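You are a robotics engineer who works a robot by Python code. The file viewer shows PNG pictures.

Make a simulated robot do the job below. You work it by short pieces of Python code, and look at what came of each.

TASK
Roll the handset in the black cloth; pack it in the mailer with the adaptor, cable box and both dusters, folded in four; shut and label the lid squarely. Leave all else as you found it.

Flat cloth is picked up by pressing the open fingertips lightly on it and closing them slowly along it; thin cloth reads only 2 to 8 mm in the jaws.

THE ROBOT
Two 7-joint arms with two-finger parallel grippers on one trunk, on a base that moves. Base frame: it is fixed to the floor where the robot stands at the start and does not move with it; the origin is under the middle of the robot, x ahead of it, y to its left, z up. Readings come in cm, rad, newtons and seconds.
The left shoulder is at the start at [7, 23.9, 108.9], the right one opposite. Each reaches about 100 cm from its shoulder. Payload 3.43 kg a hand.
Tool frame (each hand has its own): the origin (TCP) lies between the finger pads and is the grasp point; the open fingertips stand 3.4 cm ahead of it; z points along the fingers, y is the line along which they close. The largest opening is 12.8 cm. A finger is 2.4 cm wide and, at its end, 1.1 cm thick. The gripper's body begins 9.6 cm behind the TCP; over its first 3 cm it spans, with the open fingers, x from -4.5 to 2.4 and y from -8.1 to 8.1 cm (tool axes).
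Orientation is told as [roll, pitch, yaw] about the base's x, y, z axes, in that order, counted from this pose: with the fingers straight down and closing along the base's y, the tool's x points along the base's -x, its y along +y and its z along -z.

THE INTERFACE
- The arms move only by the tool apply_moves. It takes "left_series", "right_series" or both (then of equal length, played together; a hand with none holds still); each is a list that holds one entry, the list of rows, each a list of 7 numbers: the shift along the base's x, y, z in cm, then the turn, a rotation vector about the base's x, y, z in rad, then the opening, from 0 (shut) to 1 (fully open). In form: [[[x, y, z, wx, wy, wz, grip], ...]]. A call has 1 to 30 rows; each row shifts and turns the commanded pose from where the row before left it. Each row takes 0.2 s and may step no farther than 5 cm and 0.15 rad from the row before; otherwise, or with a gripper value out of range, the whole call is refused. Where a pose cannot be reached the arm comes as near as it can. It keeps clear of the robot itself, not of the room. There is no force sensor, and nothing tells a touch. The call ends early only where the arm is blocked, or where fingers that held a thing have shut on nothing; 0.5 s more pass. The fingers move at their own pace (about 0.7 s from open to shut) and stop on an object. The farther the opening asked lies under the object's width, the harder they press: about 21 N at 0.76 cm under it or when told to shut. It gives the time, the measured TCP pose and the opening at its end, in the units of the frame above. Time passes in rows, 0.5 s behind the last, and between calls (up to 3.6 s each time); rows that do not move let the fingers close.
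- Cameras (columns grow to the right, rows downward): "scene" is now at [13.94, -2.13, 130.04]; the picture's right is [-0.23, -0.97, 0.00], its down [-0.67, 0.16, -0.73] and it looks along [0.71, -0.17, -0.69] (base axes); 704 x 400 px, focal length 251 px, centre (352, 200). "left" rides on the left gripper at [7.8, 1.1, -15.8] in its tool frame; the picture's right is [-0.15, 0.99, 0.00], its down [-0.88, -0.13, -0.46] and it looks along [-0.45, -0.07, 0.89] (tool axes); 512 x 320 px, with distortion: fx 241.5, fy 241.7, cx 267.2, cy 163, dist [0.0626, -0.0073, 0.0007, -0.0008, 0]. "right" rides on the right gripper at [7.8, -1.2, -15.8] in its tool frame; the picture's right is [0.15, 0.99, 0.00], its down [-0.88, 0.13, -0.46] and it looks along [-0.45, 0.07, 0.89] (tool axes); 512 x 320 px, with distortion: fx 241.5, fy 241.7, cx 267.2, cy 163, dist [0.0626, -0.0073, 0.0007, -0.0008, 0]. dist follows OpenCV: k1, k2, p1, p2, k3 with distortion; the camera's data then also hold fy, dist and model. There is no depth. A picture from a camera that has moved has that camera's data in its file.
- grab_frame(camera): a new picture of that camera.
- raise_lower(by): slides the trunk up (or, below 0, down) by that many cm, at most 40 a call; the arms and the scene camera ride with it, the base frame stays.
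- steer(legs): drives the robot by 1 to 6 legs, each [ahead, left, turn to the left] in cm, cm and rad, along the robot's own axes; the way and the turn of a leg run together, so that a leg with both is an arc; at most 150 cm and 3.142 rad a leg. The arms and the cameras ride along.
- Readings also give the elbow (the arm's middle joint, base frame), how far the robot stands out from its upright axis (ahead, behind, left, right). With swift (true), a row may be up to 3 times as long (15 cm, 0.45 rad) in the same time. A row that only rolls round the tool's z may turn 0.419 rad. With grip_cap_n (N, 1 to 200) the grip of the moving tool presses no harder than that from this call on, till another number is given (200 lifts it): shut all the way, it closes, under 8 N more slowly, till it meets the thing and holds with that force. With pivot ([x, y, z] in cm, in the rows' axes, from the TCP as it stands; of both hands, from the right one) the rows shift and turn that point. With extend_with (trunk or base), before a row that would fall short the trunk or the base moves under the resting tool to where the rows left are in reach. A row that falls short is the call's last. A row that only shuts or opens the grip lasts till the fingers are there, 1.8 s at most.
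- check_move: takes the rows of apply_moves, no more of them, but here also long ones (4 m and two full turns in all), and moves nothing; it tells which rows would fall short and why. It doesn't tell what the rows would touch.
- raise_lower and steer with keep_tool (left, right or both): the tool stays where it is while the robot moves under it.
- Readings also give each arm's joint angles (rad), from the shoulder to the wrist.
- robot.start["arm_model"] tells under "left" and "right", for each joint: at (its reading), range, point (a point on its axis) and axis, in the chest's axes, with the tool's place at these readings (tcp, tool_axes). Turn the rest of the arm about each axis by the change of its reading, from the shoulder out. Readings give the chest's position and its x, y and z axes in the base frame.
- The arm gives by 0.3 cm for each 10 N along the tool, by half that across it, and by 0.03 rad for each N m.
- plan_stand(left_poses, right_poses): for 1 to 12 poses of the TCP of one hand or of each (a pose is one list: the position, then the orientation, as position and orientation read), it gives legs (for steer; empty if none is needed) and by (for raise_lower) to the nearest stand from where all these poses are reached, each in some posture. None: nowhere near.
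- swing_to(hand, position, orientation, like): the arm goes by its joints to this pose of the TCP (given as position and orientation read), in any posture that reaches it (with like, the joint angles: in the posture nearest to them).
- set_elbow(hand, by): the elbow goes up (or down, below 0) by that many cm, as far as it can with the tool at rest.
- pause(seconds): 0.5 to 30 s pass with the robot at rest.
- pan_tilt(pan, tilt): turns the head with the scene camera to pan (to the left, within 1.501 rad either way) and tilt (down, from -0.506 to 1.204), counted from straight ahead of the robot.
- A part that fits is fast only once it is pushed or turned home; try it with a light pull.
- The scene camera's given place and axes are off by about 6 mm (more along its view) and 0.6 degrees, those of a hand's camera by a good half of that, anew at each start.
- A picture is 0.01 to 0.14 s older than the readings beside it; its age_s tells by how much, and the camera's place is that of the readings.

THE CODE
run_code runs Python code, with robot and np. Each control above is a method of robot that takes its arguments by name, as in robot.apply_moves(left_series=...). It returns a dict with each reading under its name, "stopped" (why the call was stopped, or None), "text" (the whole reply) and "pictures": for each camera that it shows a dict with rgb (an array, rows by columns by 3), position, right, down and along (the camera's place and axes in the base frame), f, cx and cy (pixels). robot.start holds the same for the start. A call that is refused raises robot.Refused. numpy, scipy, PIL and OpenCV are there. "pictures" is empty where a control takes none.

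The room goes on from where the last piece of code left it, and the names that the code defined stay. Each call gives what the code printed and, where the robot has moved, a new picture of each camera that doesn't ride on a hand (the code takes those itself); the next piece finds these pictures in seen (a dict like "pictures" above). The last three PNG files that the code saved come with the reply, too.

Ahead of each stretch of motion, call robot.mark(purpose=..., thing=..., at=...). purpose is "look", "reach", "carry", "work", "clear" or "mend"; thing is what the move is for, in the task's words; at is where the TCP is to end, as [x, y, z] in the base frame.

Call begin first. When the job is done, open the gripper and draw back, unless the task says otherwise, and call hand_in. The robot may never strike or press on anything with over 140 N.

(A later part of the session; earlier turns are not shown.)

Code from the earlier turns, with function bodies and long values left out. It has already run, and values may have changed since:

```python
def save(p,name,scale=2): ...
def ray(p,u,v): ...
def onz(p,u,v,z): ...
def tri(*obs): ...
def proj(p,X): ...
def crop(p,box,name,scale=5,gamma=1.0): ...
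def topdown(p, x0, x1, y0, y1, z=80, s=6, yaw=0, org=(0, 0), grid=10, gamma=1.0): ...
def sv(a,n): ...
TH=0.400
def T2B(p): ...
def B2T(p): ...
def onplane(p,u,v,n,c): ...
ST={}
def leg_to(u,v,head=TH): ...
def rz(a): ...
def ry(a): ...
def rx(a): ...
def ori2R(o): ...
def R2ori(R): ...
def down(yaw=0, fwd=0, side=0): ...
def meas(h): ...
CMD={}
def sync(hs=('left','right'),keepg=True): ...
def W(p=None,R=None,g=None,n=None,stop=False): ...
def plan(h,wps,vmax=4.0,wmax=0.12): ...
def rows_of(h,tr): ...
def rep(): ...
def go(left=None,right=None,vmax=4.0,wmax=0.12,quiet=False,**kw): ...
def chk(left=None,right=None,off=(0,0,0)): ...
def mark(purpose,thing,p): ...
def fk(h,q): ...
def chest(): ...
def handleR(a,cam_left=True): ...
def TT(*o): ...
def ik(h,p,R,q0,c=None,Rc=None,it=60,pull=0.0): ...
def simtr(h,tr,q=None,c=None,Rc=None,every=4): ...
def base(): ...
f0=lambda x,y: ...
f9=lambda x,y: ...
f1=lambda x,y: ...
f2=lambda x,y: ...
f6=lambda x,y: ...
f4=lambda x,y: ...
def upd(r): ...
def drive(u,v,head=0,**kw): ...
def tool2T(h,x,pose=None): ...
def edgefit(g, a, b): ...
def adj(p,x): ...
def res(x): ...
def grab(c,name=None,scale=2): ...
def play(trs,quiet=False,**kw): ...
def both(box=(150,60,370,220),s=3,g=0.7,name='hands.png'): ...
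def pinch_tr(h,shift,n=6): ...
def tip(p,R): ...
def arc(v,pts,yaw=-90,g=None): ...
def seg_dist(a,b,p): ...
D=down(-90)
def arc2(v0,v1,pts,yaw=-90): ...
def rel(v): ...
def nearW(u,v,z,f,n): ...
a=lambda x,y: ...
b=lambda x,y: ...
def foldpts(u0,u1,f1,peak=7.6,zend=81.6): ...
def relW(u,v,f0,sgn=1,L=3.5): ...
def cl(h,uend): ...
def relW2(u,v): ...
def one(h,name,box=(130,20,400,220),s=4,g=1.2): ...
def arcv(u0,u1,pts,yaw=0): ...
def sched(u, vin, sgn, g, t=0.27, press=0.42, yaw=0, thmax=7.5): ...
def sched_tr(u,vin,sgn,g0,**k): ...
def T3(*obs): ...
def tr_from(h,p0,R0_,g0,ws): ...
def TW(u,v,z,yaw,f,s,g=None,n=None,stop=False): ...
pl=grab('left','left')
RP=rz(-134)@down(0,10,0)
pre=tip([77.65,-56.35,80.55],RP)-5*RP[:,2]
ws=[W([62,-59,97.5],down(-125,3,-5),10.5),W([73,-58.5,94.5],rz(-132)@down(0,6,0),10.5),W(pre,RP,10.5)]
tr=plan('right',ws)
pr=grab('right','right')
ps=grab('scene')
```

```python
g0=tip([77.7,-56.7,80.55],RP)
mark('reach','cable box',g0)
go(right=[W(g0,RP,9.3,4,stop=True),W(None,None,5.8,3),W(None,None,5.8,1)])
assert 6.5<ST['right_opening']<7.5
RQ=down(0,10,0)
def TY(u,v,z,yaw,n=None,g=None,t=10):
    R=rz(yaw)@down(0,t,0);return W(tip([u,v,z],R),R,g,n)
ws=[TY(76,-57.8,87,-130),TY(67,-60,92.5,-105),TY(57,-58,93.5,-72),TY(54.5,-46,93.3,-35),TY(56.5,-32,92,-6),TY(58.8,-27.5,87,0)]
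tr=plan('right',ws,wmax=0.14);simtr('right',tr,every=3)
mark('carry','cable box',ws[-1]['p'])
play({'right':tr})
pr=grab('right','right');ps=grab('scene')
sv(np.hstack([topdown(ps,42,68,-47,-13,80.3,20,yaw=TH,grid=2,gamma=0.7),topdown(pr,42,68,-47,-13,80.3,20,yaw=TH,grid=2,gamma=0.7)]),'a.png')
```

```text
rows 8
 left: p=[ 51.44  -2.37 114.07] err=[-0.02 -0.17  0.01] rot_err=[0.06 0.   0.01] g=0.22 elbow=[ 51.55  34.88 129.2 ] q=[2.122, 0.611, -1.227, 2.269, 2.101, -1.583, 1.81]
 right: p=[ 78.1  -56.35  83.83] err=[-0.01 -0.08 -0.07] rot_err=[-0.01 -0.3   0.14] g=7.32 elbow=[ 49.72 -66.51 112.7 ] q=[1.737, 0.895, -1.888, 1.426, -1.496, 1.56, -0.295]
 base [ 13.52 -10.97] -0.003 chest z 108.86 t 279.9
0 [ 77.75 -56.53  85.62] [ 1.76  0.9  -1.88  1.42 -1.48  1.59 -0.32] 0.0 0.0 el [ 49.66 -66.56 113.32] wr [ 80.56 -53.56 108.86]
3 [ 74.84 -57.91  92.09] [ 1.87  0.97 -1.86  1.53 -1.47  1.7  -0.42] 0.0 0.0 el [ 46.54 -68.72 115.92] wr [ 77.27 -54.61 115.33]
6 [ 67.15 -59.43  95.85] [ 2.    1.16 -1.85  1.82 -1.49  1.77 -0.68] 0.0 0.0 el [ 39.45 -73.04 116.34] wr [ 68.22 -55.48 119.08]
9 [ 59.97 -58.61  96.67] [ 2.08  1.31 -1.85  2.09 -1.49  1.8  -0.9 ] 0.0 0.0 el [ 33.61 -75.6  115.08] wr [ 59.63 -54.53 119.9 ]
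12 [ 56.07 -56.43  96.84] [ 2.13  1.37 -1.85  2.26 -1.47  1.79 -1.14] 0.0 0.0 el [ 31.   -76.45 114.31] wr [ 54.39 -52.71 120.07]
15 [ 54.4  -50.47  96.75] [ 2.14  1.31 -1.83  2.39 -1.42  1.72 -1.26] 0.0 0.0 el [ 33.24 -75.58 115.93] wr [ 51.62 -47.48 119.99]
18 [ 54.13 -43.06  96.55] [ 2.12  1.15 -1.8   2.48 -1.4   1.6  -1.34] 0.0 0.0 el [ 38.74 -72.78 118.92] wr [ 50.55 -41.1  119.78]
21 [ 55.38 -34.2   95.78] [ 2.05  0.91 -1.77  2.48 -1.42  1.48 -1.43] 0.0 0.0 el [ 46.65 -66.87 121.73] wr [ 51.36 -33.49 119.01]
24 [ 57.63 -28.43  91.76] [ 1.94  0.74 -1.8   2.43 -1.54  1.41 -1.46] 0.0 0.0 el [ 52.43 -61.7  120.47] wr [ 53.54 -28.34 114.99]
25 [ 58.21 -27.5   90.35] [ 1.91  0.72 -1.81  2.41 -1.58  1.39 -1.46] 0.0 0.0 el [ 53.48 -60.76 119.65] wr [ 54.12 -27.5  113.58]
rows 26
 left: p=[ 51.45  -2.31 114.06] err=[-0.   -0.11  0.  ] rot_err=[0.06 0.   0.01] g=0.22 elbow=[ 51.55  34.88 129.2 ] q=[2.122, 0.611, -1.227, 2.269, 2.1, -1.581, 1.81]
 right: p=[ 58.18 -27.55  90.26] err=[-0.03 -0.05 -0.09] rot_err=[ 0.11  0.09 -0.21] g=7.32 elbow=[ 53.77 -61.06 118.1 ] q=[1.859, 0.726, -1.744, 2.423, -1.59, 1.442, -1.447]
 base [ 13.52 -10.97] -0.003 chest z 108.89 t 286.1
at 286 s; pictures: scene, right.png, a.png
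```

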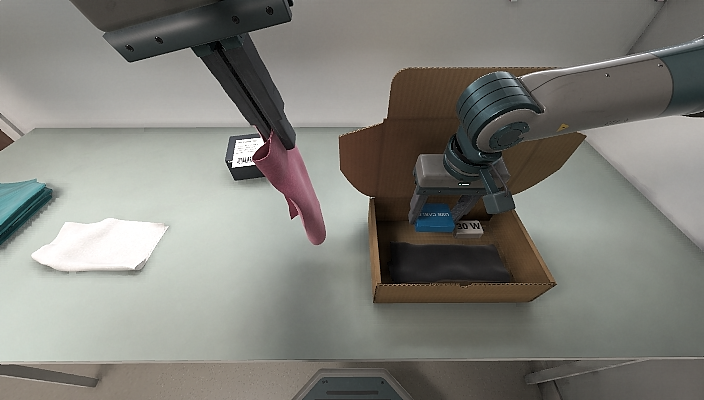

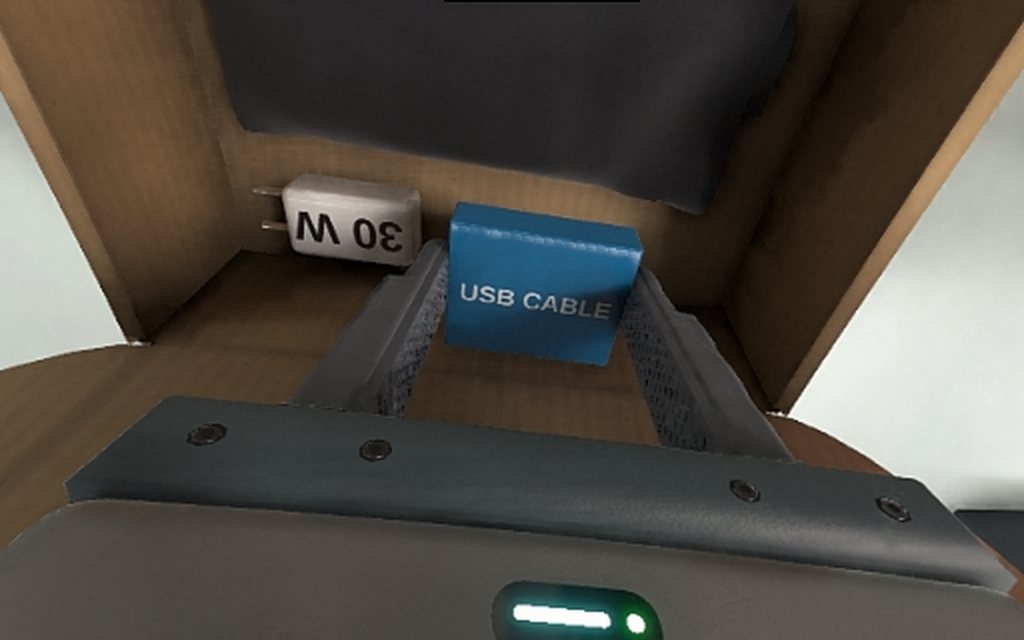

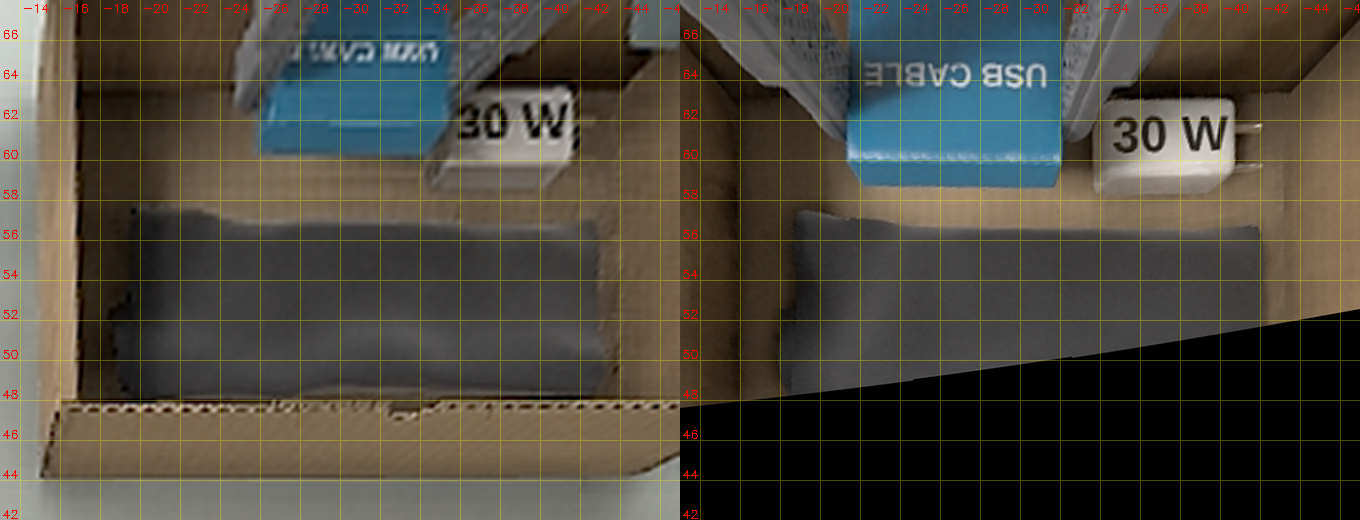

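```python
g1=tip([59.85,-27.3,80.85],RQ)
mark('carry','cable box',g1)
go(right=[W(g1,RQ,None,5,stop=True),W(None,None,8.6,3)],quiet=True)
wsR=[W(g1-7*RQ[:,2],RQ,8.6,3),W([53.5,-38,97],down(-20,7,8),8),W([48,-53,99],down(-70,0,40),7)]
wsL=[W(None,None,None,8),TW(53.5,-12,111.5,0,5,-8),TW(54.3,-21.5,109.5,0,0,-3),TW(54.3,-23,105.3,0,0,0)]
trR=plan('right',wsR,wmax=0.14);trL=plan('left',wsL);print(len(trR),len(trL))
simtr('right',trR,every=3);simtr('left',trL,every=3)
```

```text
16 17
0 [ 58.99 -27.3   86.04] [ 1.78  0.71 -1.81  2.4  -1.71  1.41 -1.45] 0.0 0.0 el [ 54.67 -60.57 115.32] wr [ 54.9  -27.3  109.27]
3 [ 57.16 -28.57  92.96] [ 1.92  0.77 -1.72  2.43 -1.51  1.45 -1.46] 0.0 0.0 el [ 51.96 -62.52 119.58] wr [ 53.25 -28.89 116.22]
6 [ 53.5 -38.   97. ] [ 2.01  1.16 -1.66  2.47 -1.3   1.46 -1.47] 0.0 0.0 el [ 39.17 -72.93 117.16] wr [ 50.63 -41.26 120.18]
9 [ 51.09 -44.38  98.04] [ 2.01  1.43 -1.66  2.36 -1.1   1.49 -1.51] 0.0 0.0 el [ 29.13 -76.99 112.57] wr [ 50.64 -52.08 120.33]
12 [ 49.12 -49.86  98.68] [ 2.    1.64 -1.67  2.21 -0.93  1.53 -1.47] 0.0 0.0 el [ 21.2  -77.98 108.74] wr [ 49.52 -62.38 118.66]
15 [ 48. -53.  99.] [ 1.99  1.74 -1.68  2.12 -0.83  1.55 -1.42] 0.0 0.0 el [ 17.21 -77.79 106.92] wr [ 48.   -68.17 117.07]
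0 [ 51.45  -2.2  114.06] [ 2.11  0.61 -1.23  2.26  2.09 -1.58  1.8 ] 0.0 0.0 el [ 51.67  35.02 128.79] wr [ 46.62   2.53 136.67]
3 [ 51.45  -2.2  114.06] [ 2.11  0.61 -1.23  2.26  2.09 -1.58  1.8 ] 0.0 0.0 el [ 51.67  35.02 128.79] wr [ 46.62   2.53 136.67]
6 [ 51.45  -2.2  114.06] [ 2.11  0.61 -1.23  2.26  2.09 -1.58  1.8 ] 0.0 0.0 el [ 51.67  35.02 128.79] wr [ 46.62   2.53 136.67]
9 [ 52.58  -7.89 114.65] [ 2.11  0.45 -1.28  2.11  2.11 -1.6   1.8 ] 0.0 0.0 el [ 54.46  28.57 130.33] wr [ 49.46  -4.04 137.72]
12 [ 53.94 -17.21 114.3 ] [ 2.11  0.19 -1.34  1.86  2.12 -1.63  1.77] 0.0 0.0 el [ 56.99  17.93 131.32] wr [ 52.98 -15.02 137.78]
15 [ 54.3  -22.39 110.74] [ 2.08  0.04 -1.41  1.74  2.1  -1.63  1.77] 0.0 0.0 el [ 58.03  11.45 130.11] wr [ 54.3  -21.89 134.33]
16 [ 54.3 -23.  108.7] [ 2.06  0.02 -1.44  1.75  2.08 -1.61  1.78] 0.0 0.0 el [ 58.42  10.43 129.31] wr [ 54.3  -22.99 132.3 ]
at 288 s; pictures: scene
```

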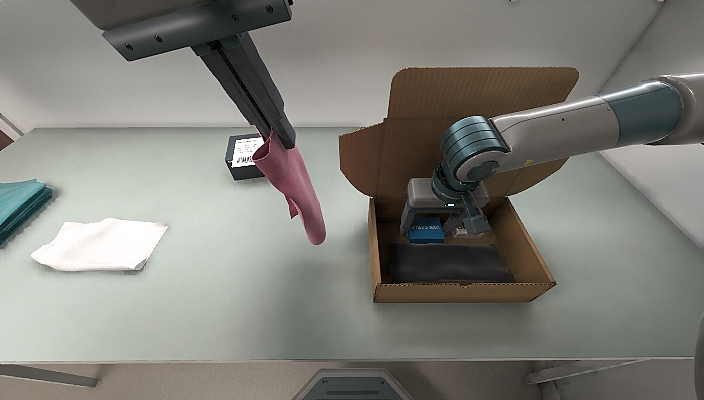

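```python
wsL=[W(None,None,None,7),TW(52.5,-10,111.5,0,3,-8,n=4),TW(53.8,-21,110.5,0,0,-3,n=4),TW(54.3,-23,105.3,0,0,0,n=4)]
mark('carry','pink duster',wsL[-1]['p'])
play({'right':trR,'left':plan('left',wsL)})
ps=grab('scene');pr=grab('right','right');pl=grab('left','left')
crop(ps,(340,90,580,320),'a.png',4,0.8)
```

```text
rows 19
 left: p=[ 54.29 -23.18 108.69] err=[-0.01 -0.18 -0.01] rot_err=[0.   0.   0.06] g=0.22 elbow=[ 58.52  10.54 129.3 ] q=[2.056, 0.021, -1.424, 1.766, 2.072, -1.614, 1.792]
 right: p=[ 47.98 -53.12  98.94] err=[-0.02 -0.12 -0.06] rot_err=[-0.04  0.15 -0.09] g=6.9 elbow=[ 17.06 -77.78 106.8 ] q=[2.005, 1.745, -1.684, 2.136, -0.834, 1.557, -1.41]
 base [ 13.52 -10.97] -0.003 chest z 108.91 t 293.0
at 293 s; pictures: scene, right.png, left.png, a.png
```

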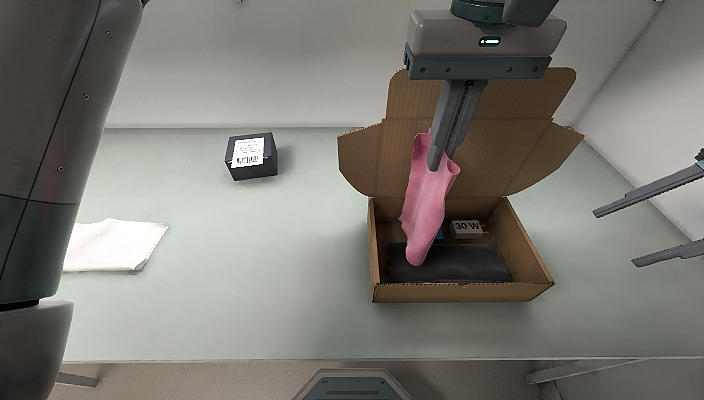

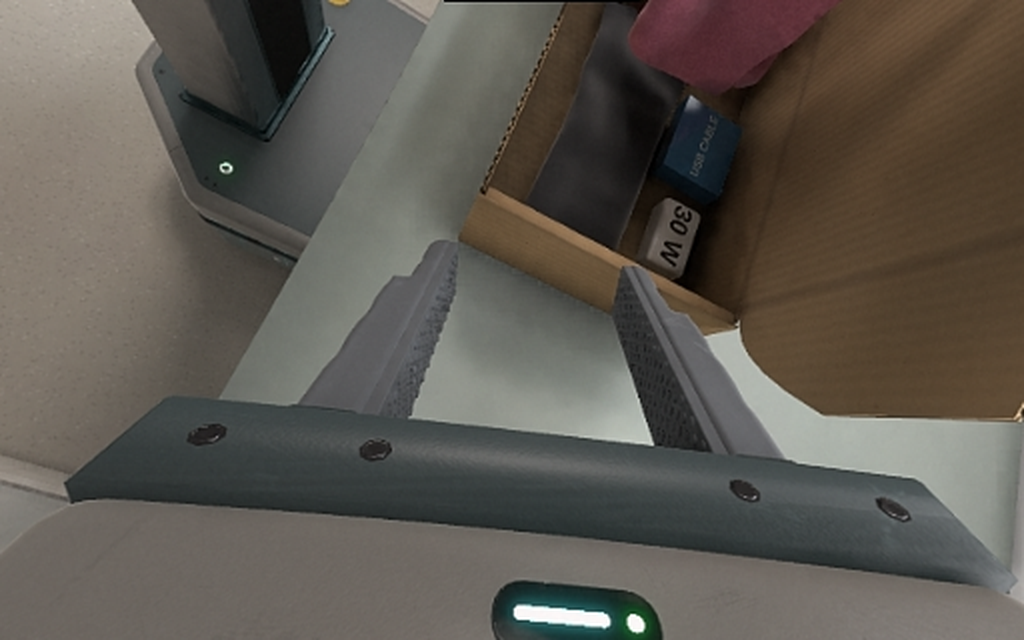

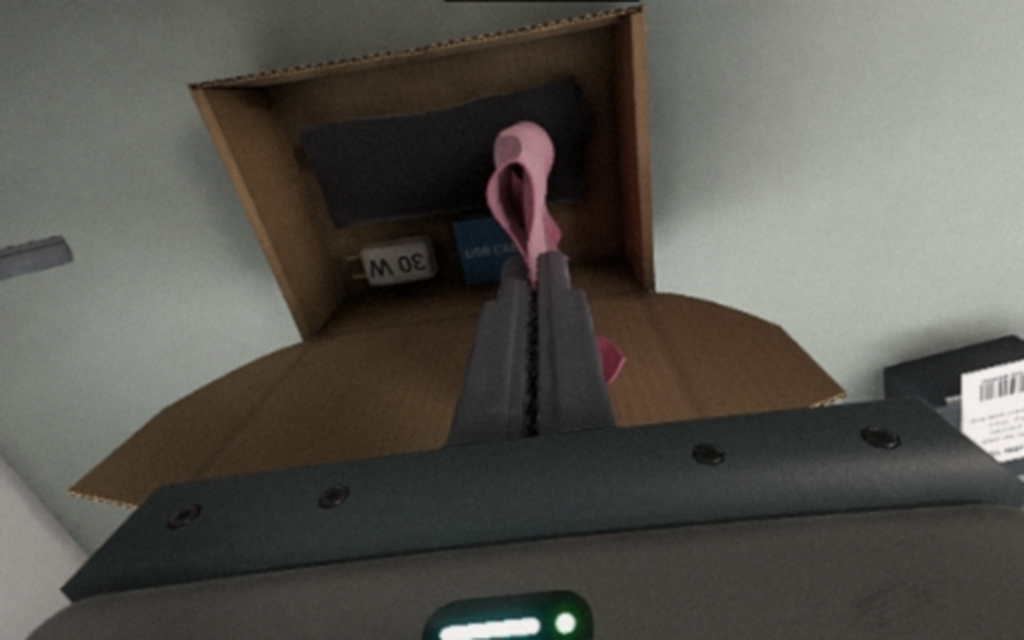

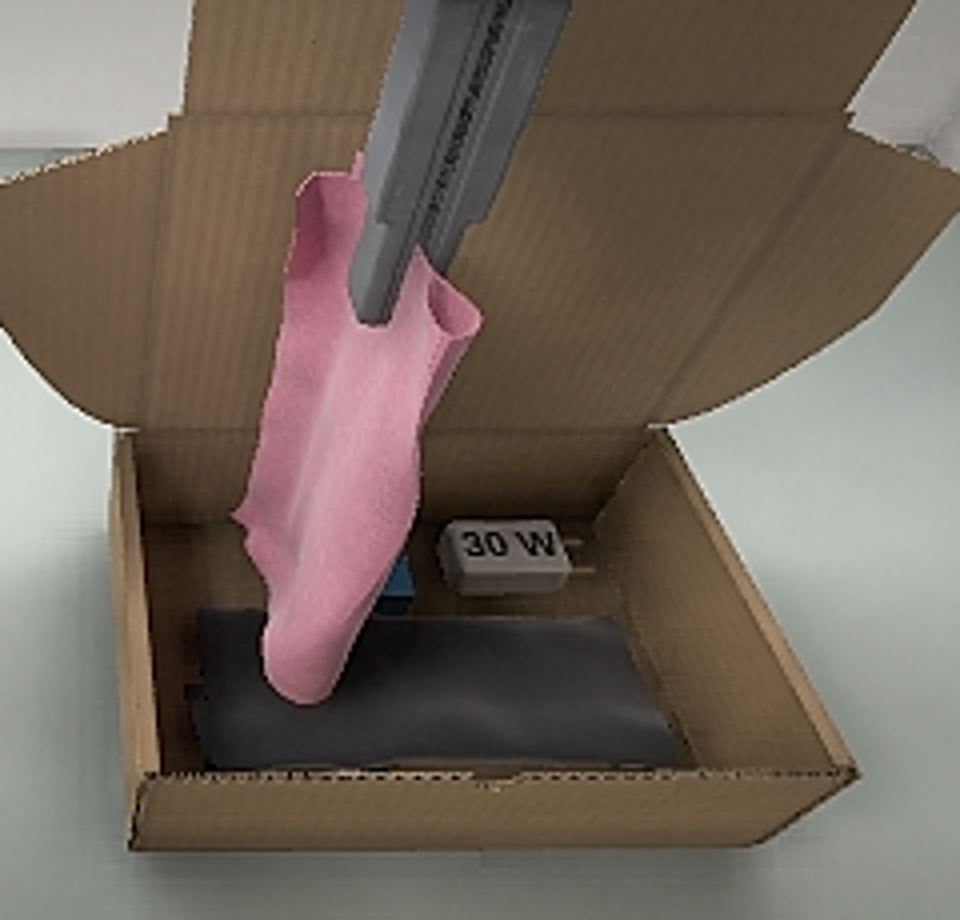

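```python
ws=[TW(54.3,-27.3,102.3,0,0,0,n=4),TW(54.3,-32,98.2,0,0,0,n=3),TW(54.3,-35.5,94.3,0,0,0,n=3),TW(54.3,-37,92.4,0,0,-2,n=2)]
mark('work','pink duster',ws[-1]['p'])
go(left=ws)
ps=grab('scene');pr=grab('right','right');pl=grab('left','left')
crop(ps,(340,110,580,320),'a.png',4,0.8)
```

```text
rows 12
 left: p=[ 54.3  -37.03  95.8 ] err=[-0.   -0.15  0.  ] rot_err=[-0.01 -0.23  0.06] g=0.22 elbow=[ 58.68  -2.44 122.1 ] q=[1.911, -0.286, -1.593, 1.539, 1.887, -1.428, 1.806]
 right: p=[ 48.01 -53.11  98.94] err=[ 0.01 -0.11 -0.06] rot_err=[-0.04  0.15 -0.09] g=6.9 elbow=[ 17.15 -77.82 106.7 ] q=[2.007, 1.744, -1.681, 2.138, -0.833, 1.557, -1.407]
 base [ 13.52 -10.97] -0.003 chest z 108.79 t 295.8
at 296 s; pictures: scene, right.png, left.png, a.png
```

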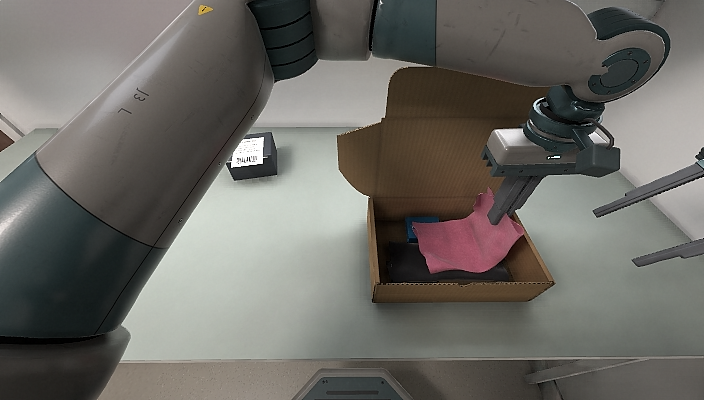

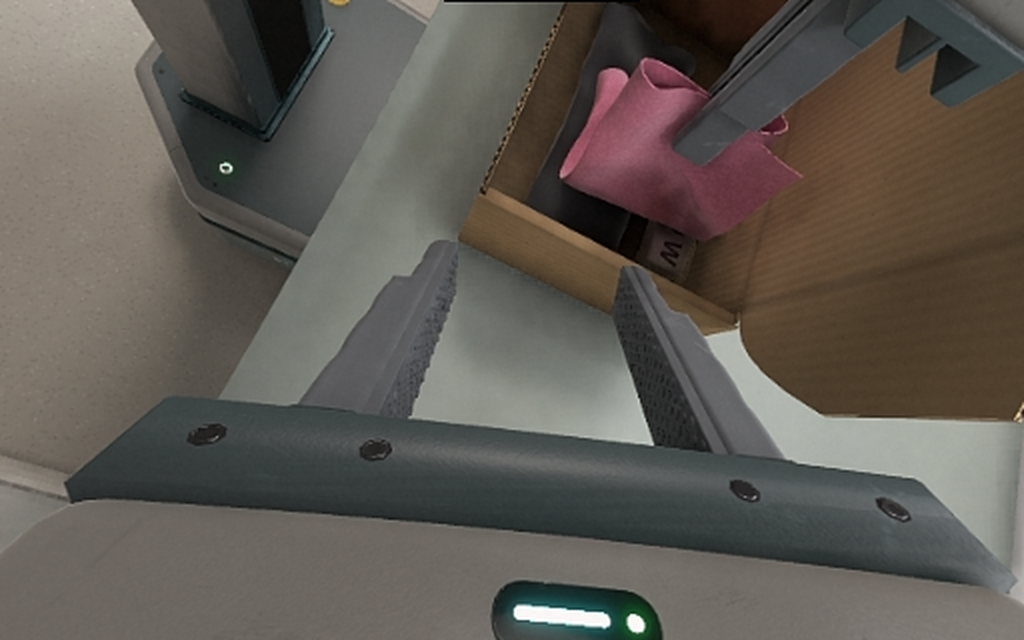

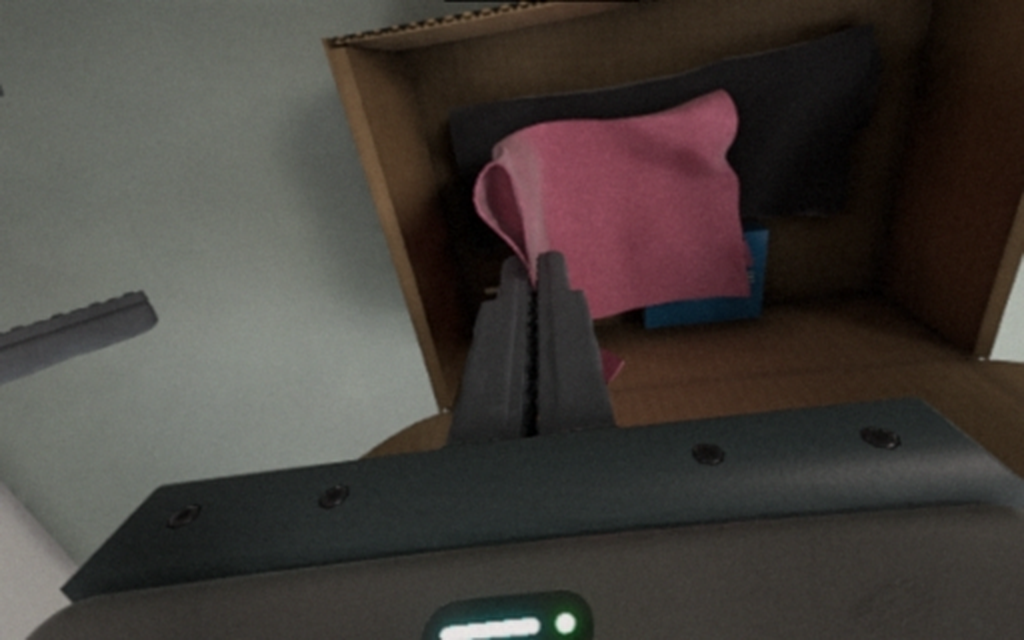

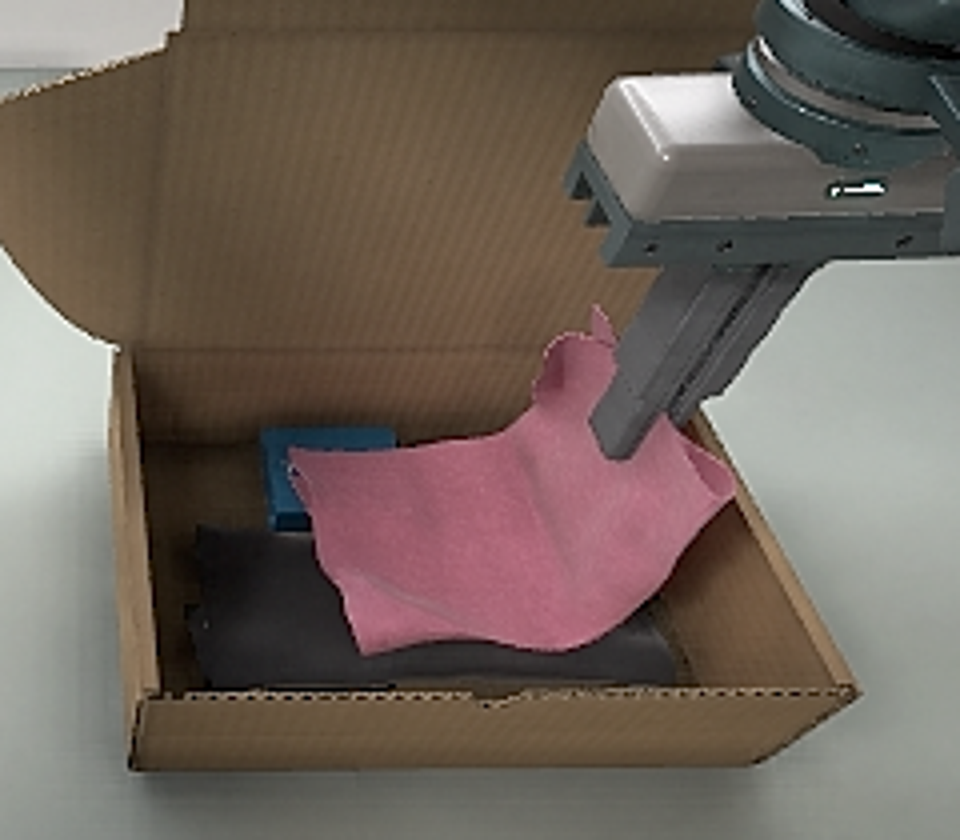

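```python
S=lambda x,y,o=(340,110),s=4:(ps,o[0]+x/s,o[1]+y/s)
print('L2 far end',TT(S(292,450),(pl,375,148)))
print('spine end',TT(S(363,655),(pl,361,45),(pr,302,34)))
print('spine top',TT(S(733,495),(pl,245,81),(pr,321,29)))
print('L1 top',TT(S(597,305),(pr,401.5,88)))
print('spine mid',TT(S(570,650),(pr,281,89)))
sv(np.hstack([topdown(ps,44,66,-44,-18,83,26,yaw=TH,grid=2,gamma=0.7),topdown(pl,44,66,-44,-18,83,26,yaw=TH,grid=2,gamma=0.6)]),'a.png')
crop(pl,(220,20,420,200),'b.png',5,0.6)
```

```text
L2 far end (array([ 60.67, -24.97,  83.46]), array([0.24, 0.24]))
spine end (array([ 49.04, -26.68,  82.61]), array([0.35, 0.05, 0.39]))
spine top (array([ 48.84, -37.76,  96.19]), array([0.1 , 0.12, 0.1 ]))
L1 top (array([ 60.51, -37.39,  94.9 ]), array([0.07, 0.07]))
spine mid (array([ 49.45, -37.05,  82.21]), array([0.35, 0.35]))
at 296 s; pictures: a.png, b.png
```

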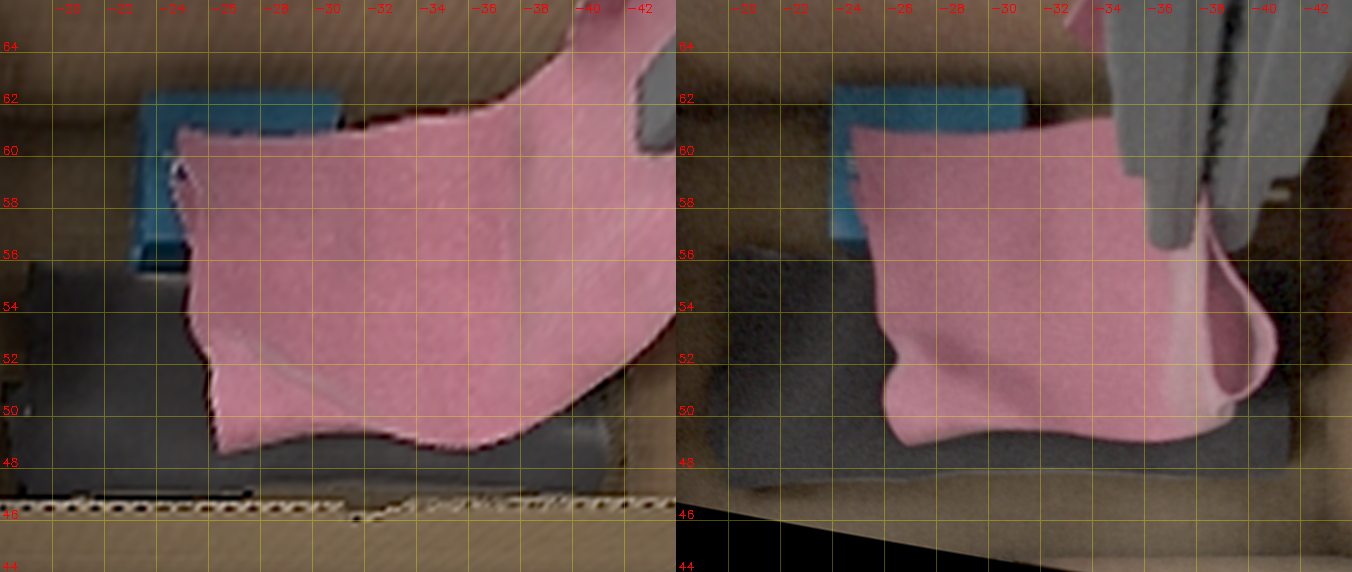

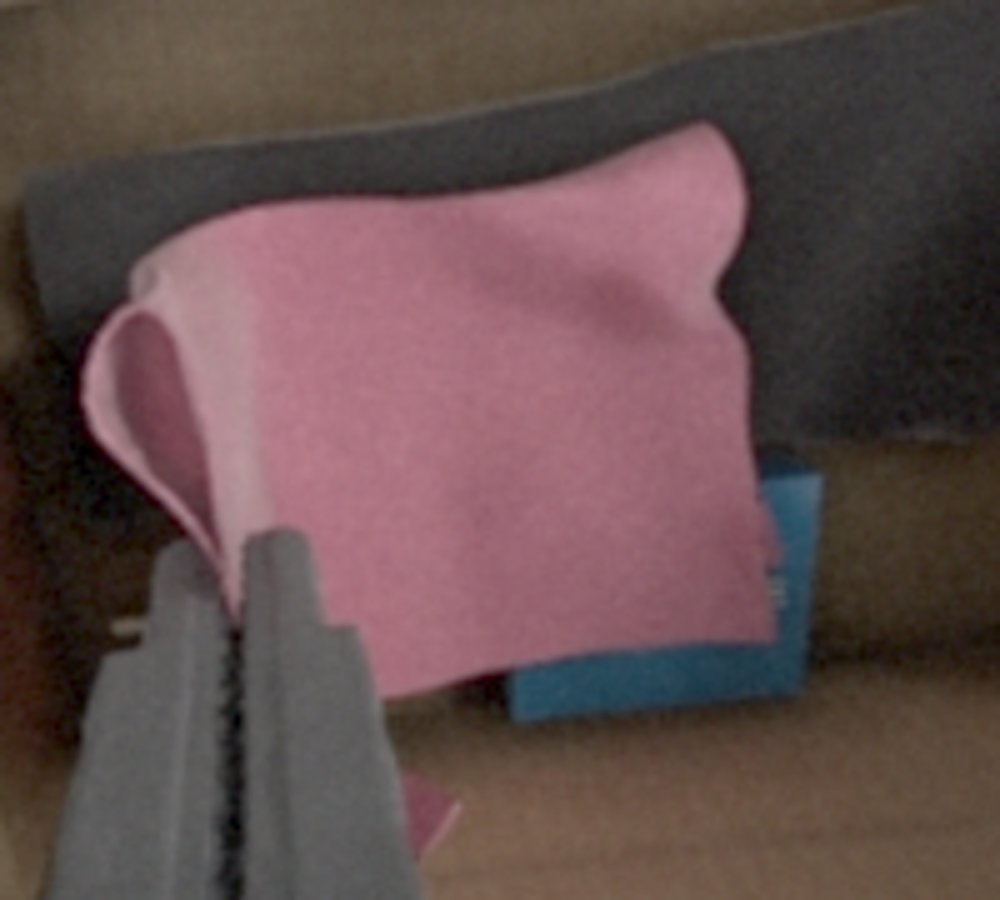

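```python
def TV(u,v,z,yaw,f,s,g=None,n=None,stop=False):
    R=rz(yaw)@down(0,f,s);return W(tip([u,v,z],R),R,g,n,stop)
ws=[TV(54.6,-34.3,91.4,2,1,-11,n=2),TV(54.8,-31.3,89.3,4,2,-22,n=2),TV(54.85,-29.3,86.7,6,3,-33,n=2),TV(54.85,-28.4,84.4,7,4,-40,n=3)]
mark('work','pink duster',ws[-1]['p'])
go(left=ws)
ps=grab('scene');pr=grab('right','right');pl=grab('left','left')
crop(ps,(340,110,580,320),'a.png',4,0.8)
```

```text
rows 9
 left: p=[ 54.29 -26.38  87.07] err=[-0.06 -0.12  0.07] rot_err=[0.23 0.12 0.12] g=0.22 elbow=[ 63.14  19.66 109.7 ] q=[1.6, 0.234, -1.716, 2.286, 0.96, -0.958, 2.409]
 right: p=[ 48.   -53.11  98.94] err=[-0.   -0.11 -0.06] rot_err=[-0.04  0.15 -0.09] g=6.9 elbow=[ 17.06 -77.78 106.7 ] q=[2.007, 1.745, -1.682, 2.135, -0.834, 1.559, -1.41]
 base [ 13.52 -10.97] -0.003 chest z 108.83 t 298.9
at 299 s; pictures: scene, right.png, left.png, a.png
```

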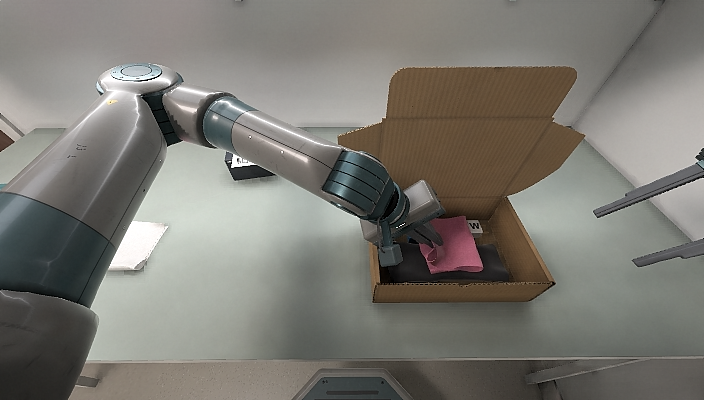

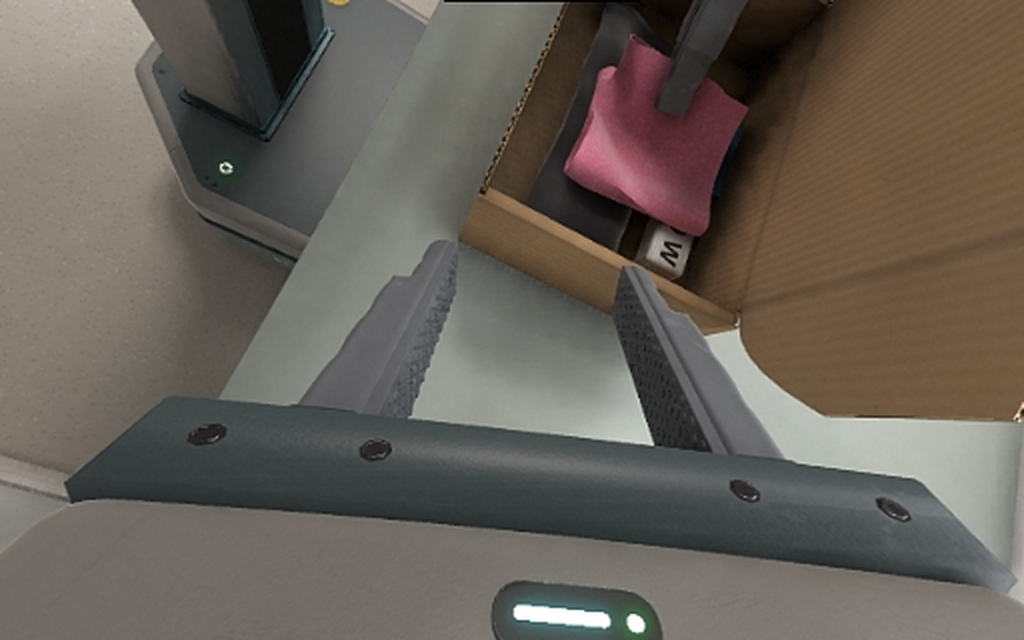

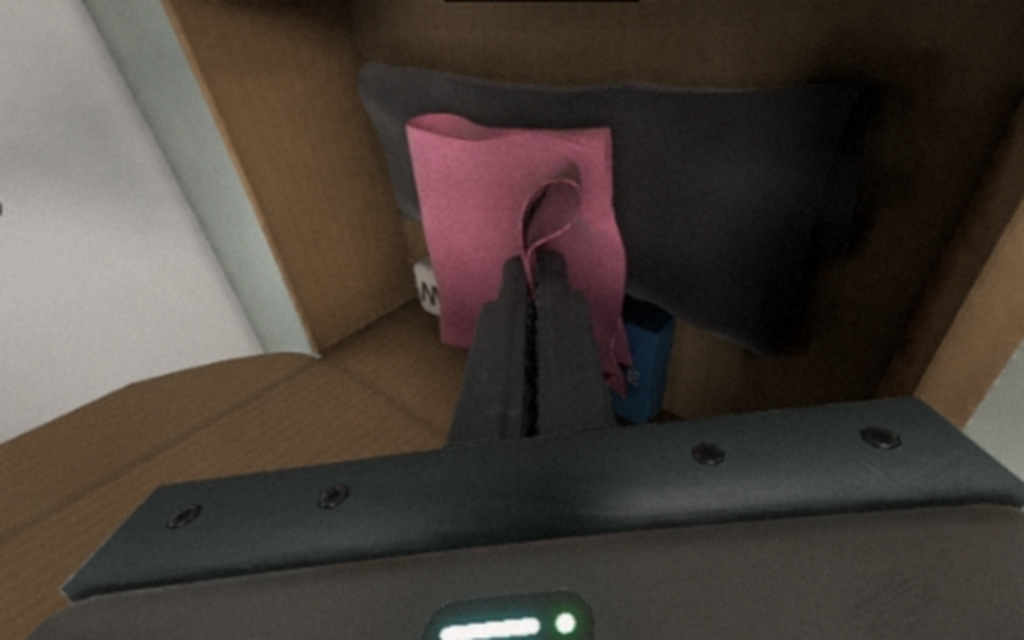

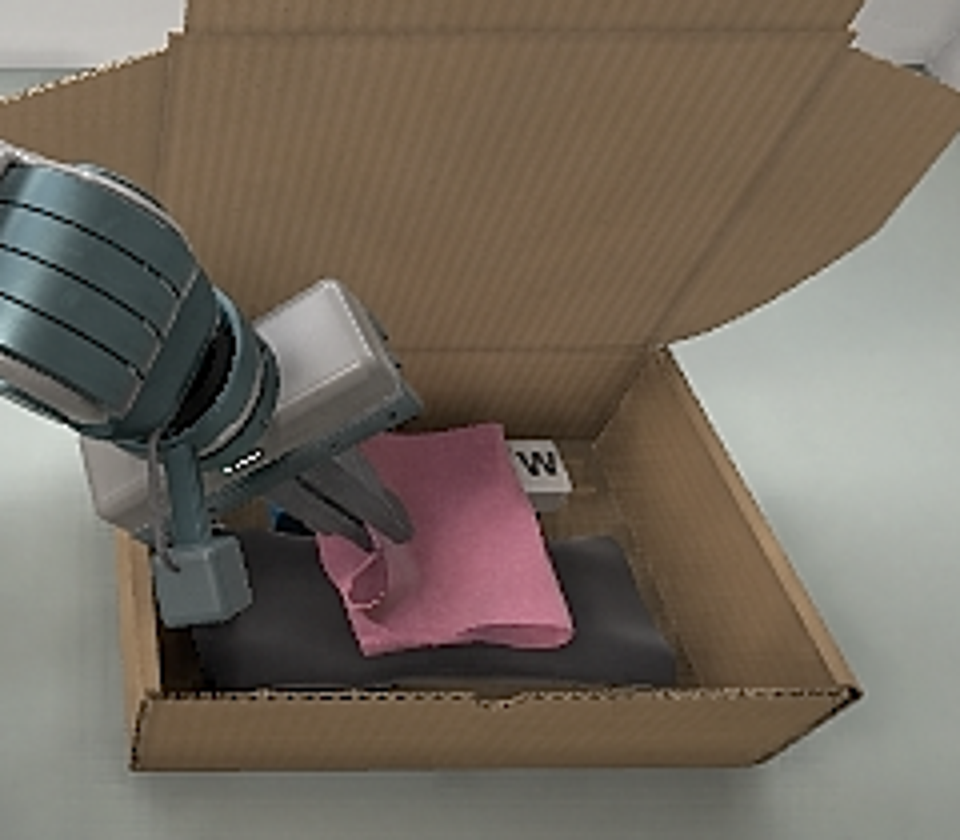

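```python
p,R,g=CMD['left']
ws=[W(p+[0,0.1,0.4],None,2.4,3),W(p-4.5*R[:,2]+[0,0.9,0.2],None,2.6,3),W([52.5,-13,99],down(-10,2,-28),3),W([52,18,97],down(-60,0,-10),4),W([52,37,87.8],D,4.1)]
tr=plan('left',ws,wmax=0.14);simtr('left',tr,every=3)
mark('clear','pink duster',[52.5,-13,99]);play({'left':tr[:10]},quiet=True) if False else None
mark('reach','white duster',ws[-1]['p'])
play({'left':tr})
ps=grab('scene');pr=grab('right');pl=grab('left','left')
crop(ps,(360,170,560,320),'a.png',5,0.8)
sv(np.hstack([topdown(ps,44,68,26,60,80.4,20,yaw=TH,grid=2,gamma=1.5),topdown(pl,44,68,26,60,80.4,20,yaw=TH,grid=2,gamma=1.2)]),'b.png')
```

```text
0 [ 54.35 -26.25  87.08] [ 1.6   0.24 -1.72  2.28  0.96 -0.94  2.39] 0.0 0.0 el [ 63.01  19.82 109.57] wr [ 50.87 -11.42 105.11]
3 [ 54.23 -25.55  88.03] [ 1.62  0.26 -1.71  2.3   0.98 -0.94  2.39] 0.0 0.0 el [ 62.86  20.54 110.43] wr [ 50.75 -10.72 106.06]
6 [ 53.38 -20.68  92.73] [ 1.74  0.38 -1.67  2.39  1.16 -0.92  2.31] 0.0 0.0 el [ 61.1   25.52 115.58] wr [ 50.24  -6.18 111.09]
9 [ 52.5 -13.   99. ] [ 1.98  0.52 -1.66  2.37  1.74 -0.94  1.7 ] 0.0 0.0 el [ 56.19  31.29 124.25] wr [ 51.68  -1.92 119.82]
12 [52.23 -3.3  98.74] [ 1.98  0.75 -1.64  2.41  1.91 -1.1   1.18] 0.0 0.0 el [ 51.56  39.41 122.13] wr [ 52.41   5.65 120.58]
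15 [52.06  7.77 98.04] [ 1.98  1.   -1.63  2.43  1.99 -1.32  0.64] 0.0 0.0 el [ 44.45  47.   118.95] wr [ 52.52  14.21 120.74]
18 [52. 18. 97.] [ 1.97  1.23 -1.63  2.41  1.96 -1.52  0.15] 0.0 0.0 el [ 36.78  51.93 115.55] wr [ 52.    22.11 120.24]
21 [52.   27.84 93.28] [ 1.91  1.42 -1.67  2.34  1.83 -1.64 -0.39] 0.0 0.0 el [ 29.76  54.55 111.82] wr [ 52.27  29.82 116.8 ]
24 [52.   35.72 88.55] [ 1.84  1.55 -1.74  2.26  1.65 -1.64 -0.82] 0.0 0.0 el [ 24.55  55.45 109.47] wr [ 52.07  36.   112.15]
25 [52.  37.  87.8] [ 1.83  1.57 -1.75  2.25  1.62 -1.63 -0.89] 0.0 0.0 el [ 23.79  55.52 109.19] wr [ 52.   37.  111.4]
rows 26
 left: p=[52.08 36.87 87.87] err=[ 0.08 -0.13  0.07] rot_err=[-0.17  0.17  0.27] g=3.98 elbow=[ 23.88  55.7  109.2 ] q=[1.702, 1.573, -1.616, 2.257, 1.628, -1.635, -0.881]
 right: p=[ 47.98 -53.01  98.97] err=[-0.02 -0.01 -0.03] rot_err=[-0.1   0.13 -0.09] g=6.9 elbow=[ 17.15 -77.82 106.8 ] q=[2.005, 1.745, -1.686, 2.131, -0.834, 1.557, -1.415]
 base [ 13.52 -10.97] -0.003 chest z 108.88 t 305.7
at 306 s; pictures: scene, left.png, a.png, b.png
```

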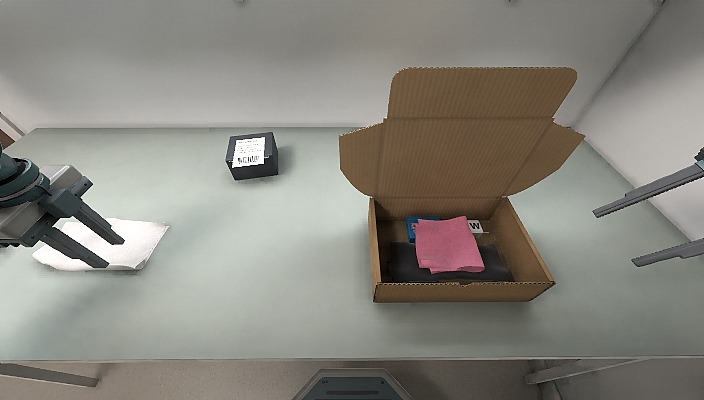

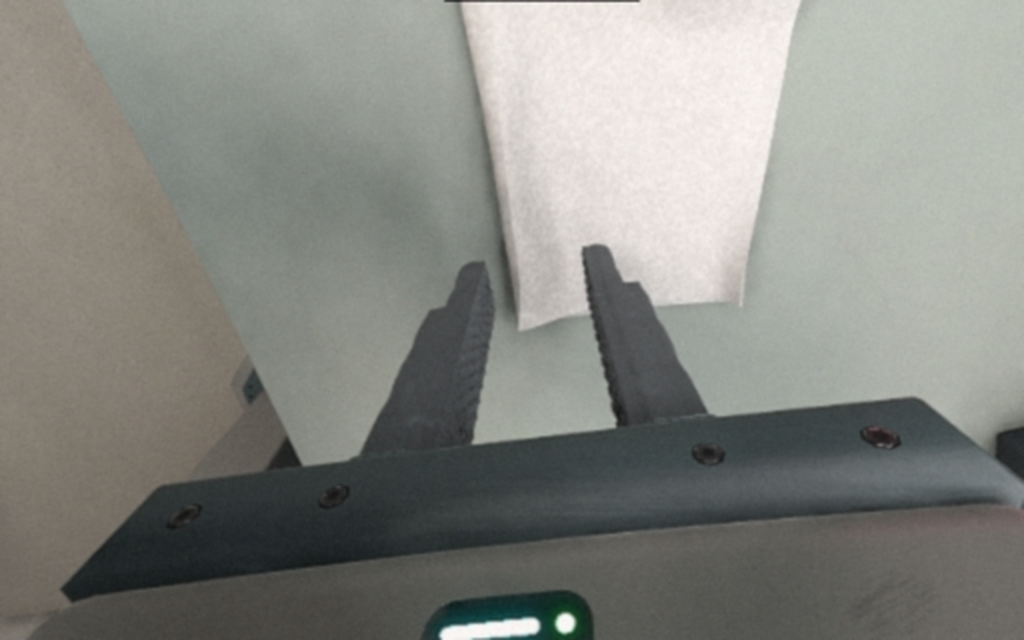

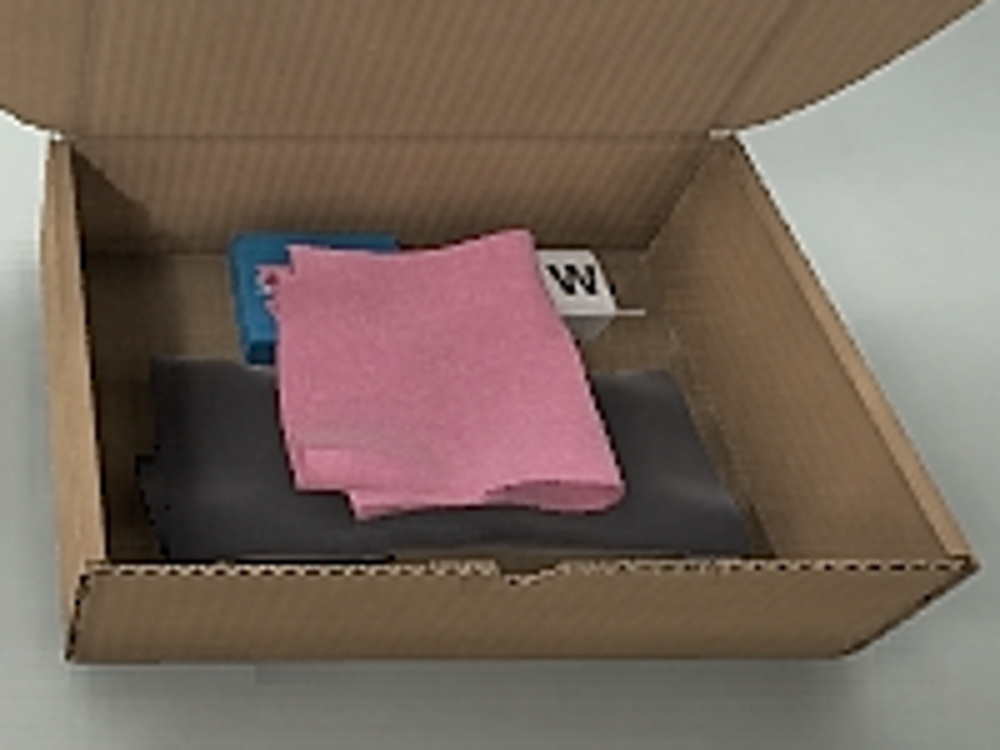

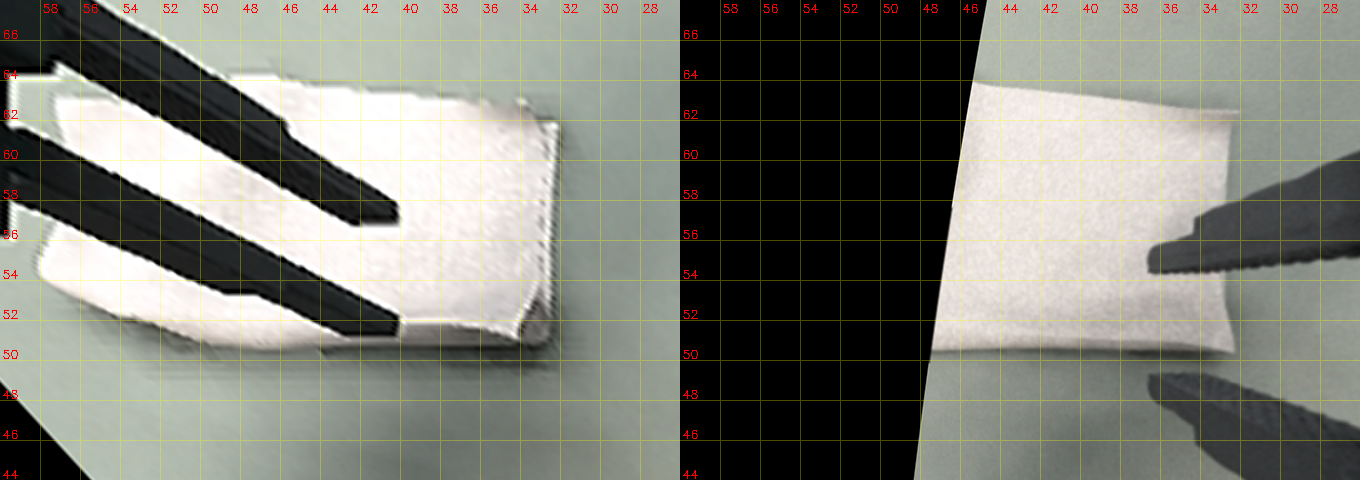

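```python
mark('reach','white duster',[53.7,37,83.45])
go(left=[W([51.95,37,83.45],D,4.0,4)],quiet=True)
tr=pinch_tr('left',[1,0,0]); tr+= [tr[-1]]
play({'left':tr})
pl=one('left','a.png',(150,40,400,220),4,1.3)
RB=down(-90,0,68)
ws=[W([48,-32,100],down(-82,0,55),7),W([49.5,-3,96],RB,7.5),W([50,10,91],RB,6)]
simtr('right',plan('right',ws),every=3)
ws=[TW(54,35,84,-90,0,-3),TW(52.5,26,91,-90,-5,-10),TW(50,14.5,95,-90,-8,-14)]
simtr('left',plan('left',ws),every=3)
```

```text
rows 9
 left: p=[53.67 36.81 83.71] err=[-0.08 -0.19  0.26] rot_err=[-0.11  0.29 -0.24] g=0.6 elbow=[ 25.45  55.58 108.8 ] q=[1.611, 1.536, -1.66, 2.215, 1.548, -1.532, -0.895]
 right: p=[ 47.94 -53.04  98.97] err=[-0.06 -0.04 -0.03] rot_err=[-0.04  0.15 -0.09] g=6.9 elbow=[ 17.15 -77.82 106.8 ] q=[2.004, 1.744, -1.686, 2.129, -0.834, 1.557, -1.415]
 base [ 13.52 -10.97] -0.003 chest z 108.88 t 308.7
0 [ 48.   -51.22  99.1 ] [ 2.    1.72 -1.7   2.15 -0.82  1.5  -1.38] 0.0 0.0 el [ 17.59 -77.87 107.16] wr [ 48.06 -66.81 116.82]
3 [ 48.   -42.31  99.65] [ 1.98  1.65 -1.74  2.31 -0.77  1.24 -1.18] 0.0 0.0 el [ 20.48 -78.   108.36] wr [ 48.17 -59.9  115.38]
6 [ 48. -32. 100.] [ 1.94  1.49 -1.78  2.48 -0.8   0.88 -0.94] 0.0 0.0 el [ 26.79 -77.51 110.64] wr [ 48.01 -51.33 113.53]
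9 [ 48.31 -22.24  99.39] [ 1.89  1.24 -1.86  2.51 -1.01  0.5  -0.65] 3.3 0.06 el [ 36.71 -74.57 113.37] wr [ 50.27 -43.68 111.07]
12 [ 48.95 -12.25  97.89] [ 1.76  0.92 -1.87  2.51 -1.92  0.26  0.3 ] 4.2 0.07 el [ 48.58 -67.21 113.57] wr [ 51.52 -34.07 107.5 ]
15 [49.5 -3.  96. ] [ 1.44  0.64 -1.59  2.51 -2.31  0.51  0.66] 0.1 0.0 el [ 56.52 -57.95 104.33] wr [ 49.57 -24.86 104.83]
18 [49.86  6.23 92.67] [ 1.31  0.38 -1.56  2.37 -2.47  0.63  0.72] 0.0 0.0 el [ 60.19 -47.71  98.55] wr [ 49.87 -15.64 101.51]
20 [50. 10. 91.] [ 1.27  0.28 -1.57  2.28 -2.51  0.65  0.72] 0.0 0.0 el [ 60.67 -43.8   96.57] wr [ 50.01 -11.87  99.84]
0 [53.89 36.29 85.18] [ 1.63  1.52 -1.64  2.21  1.59 -1.55 -0.89] 0.0 0.0 el [ 25.71  55.49 109.01] wr [ 53.89  36.81 108.77]
3 [53.6  31.49 91.17] [ 1.72  1.46 -1.56  2.22  1.8  -1.64 -0.8 ] 0.0 0.0 el [ 28.41  55.05 110.17] wr [ 54.65  34.19 114.59]
6 [52.24 23.61 95.6 ] [ 1.79  1.33 -1.5   2.28  1.99 -1.64 -0.59] 0.0 0.0 el [ 33.46  53.68 112.  ] wr [ 54.7   28.21 118.62]
9 [50.47 15.31 98.27] [ 1.83  1.17 -1.47  2.36  2.1  -1.55 -0.35] 0.0 0.0 el [ 39.55  50.94 114.38] wr [ 53.76  20.97 120.94]
at 309 s; pictures: scene, a.png
```

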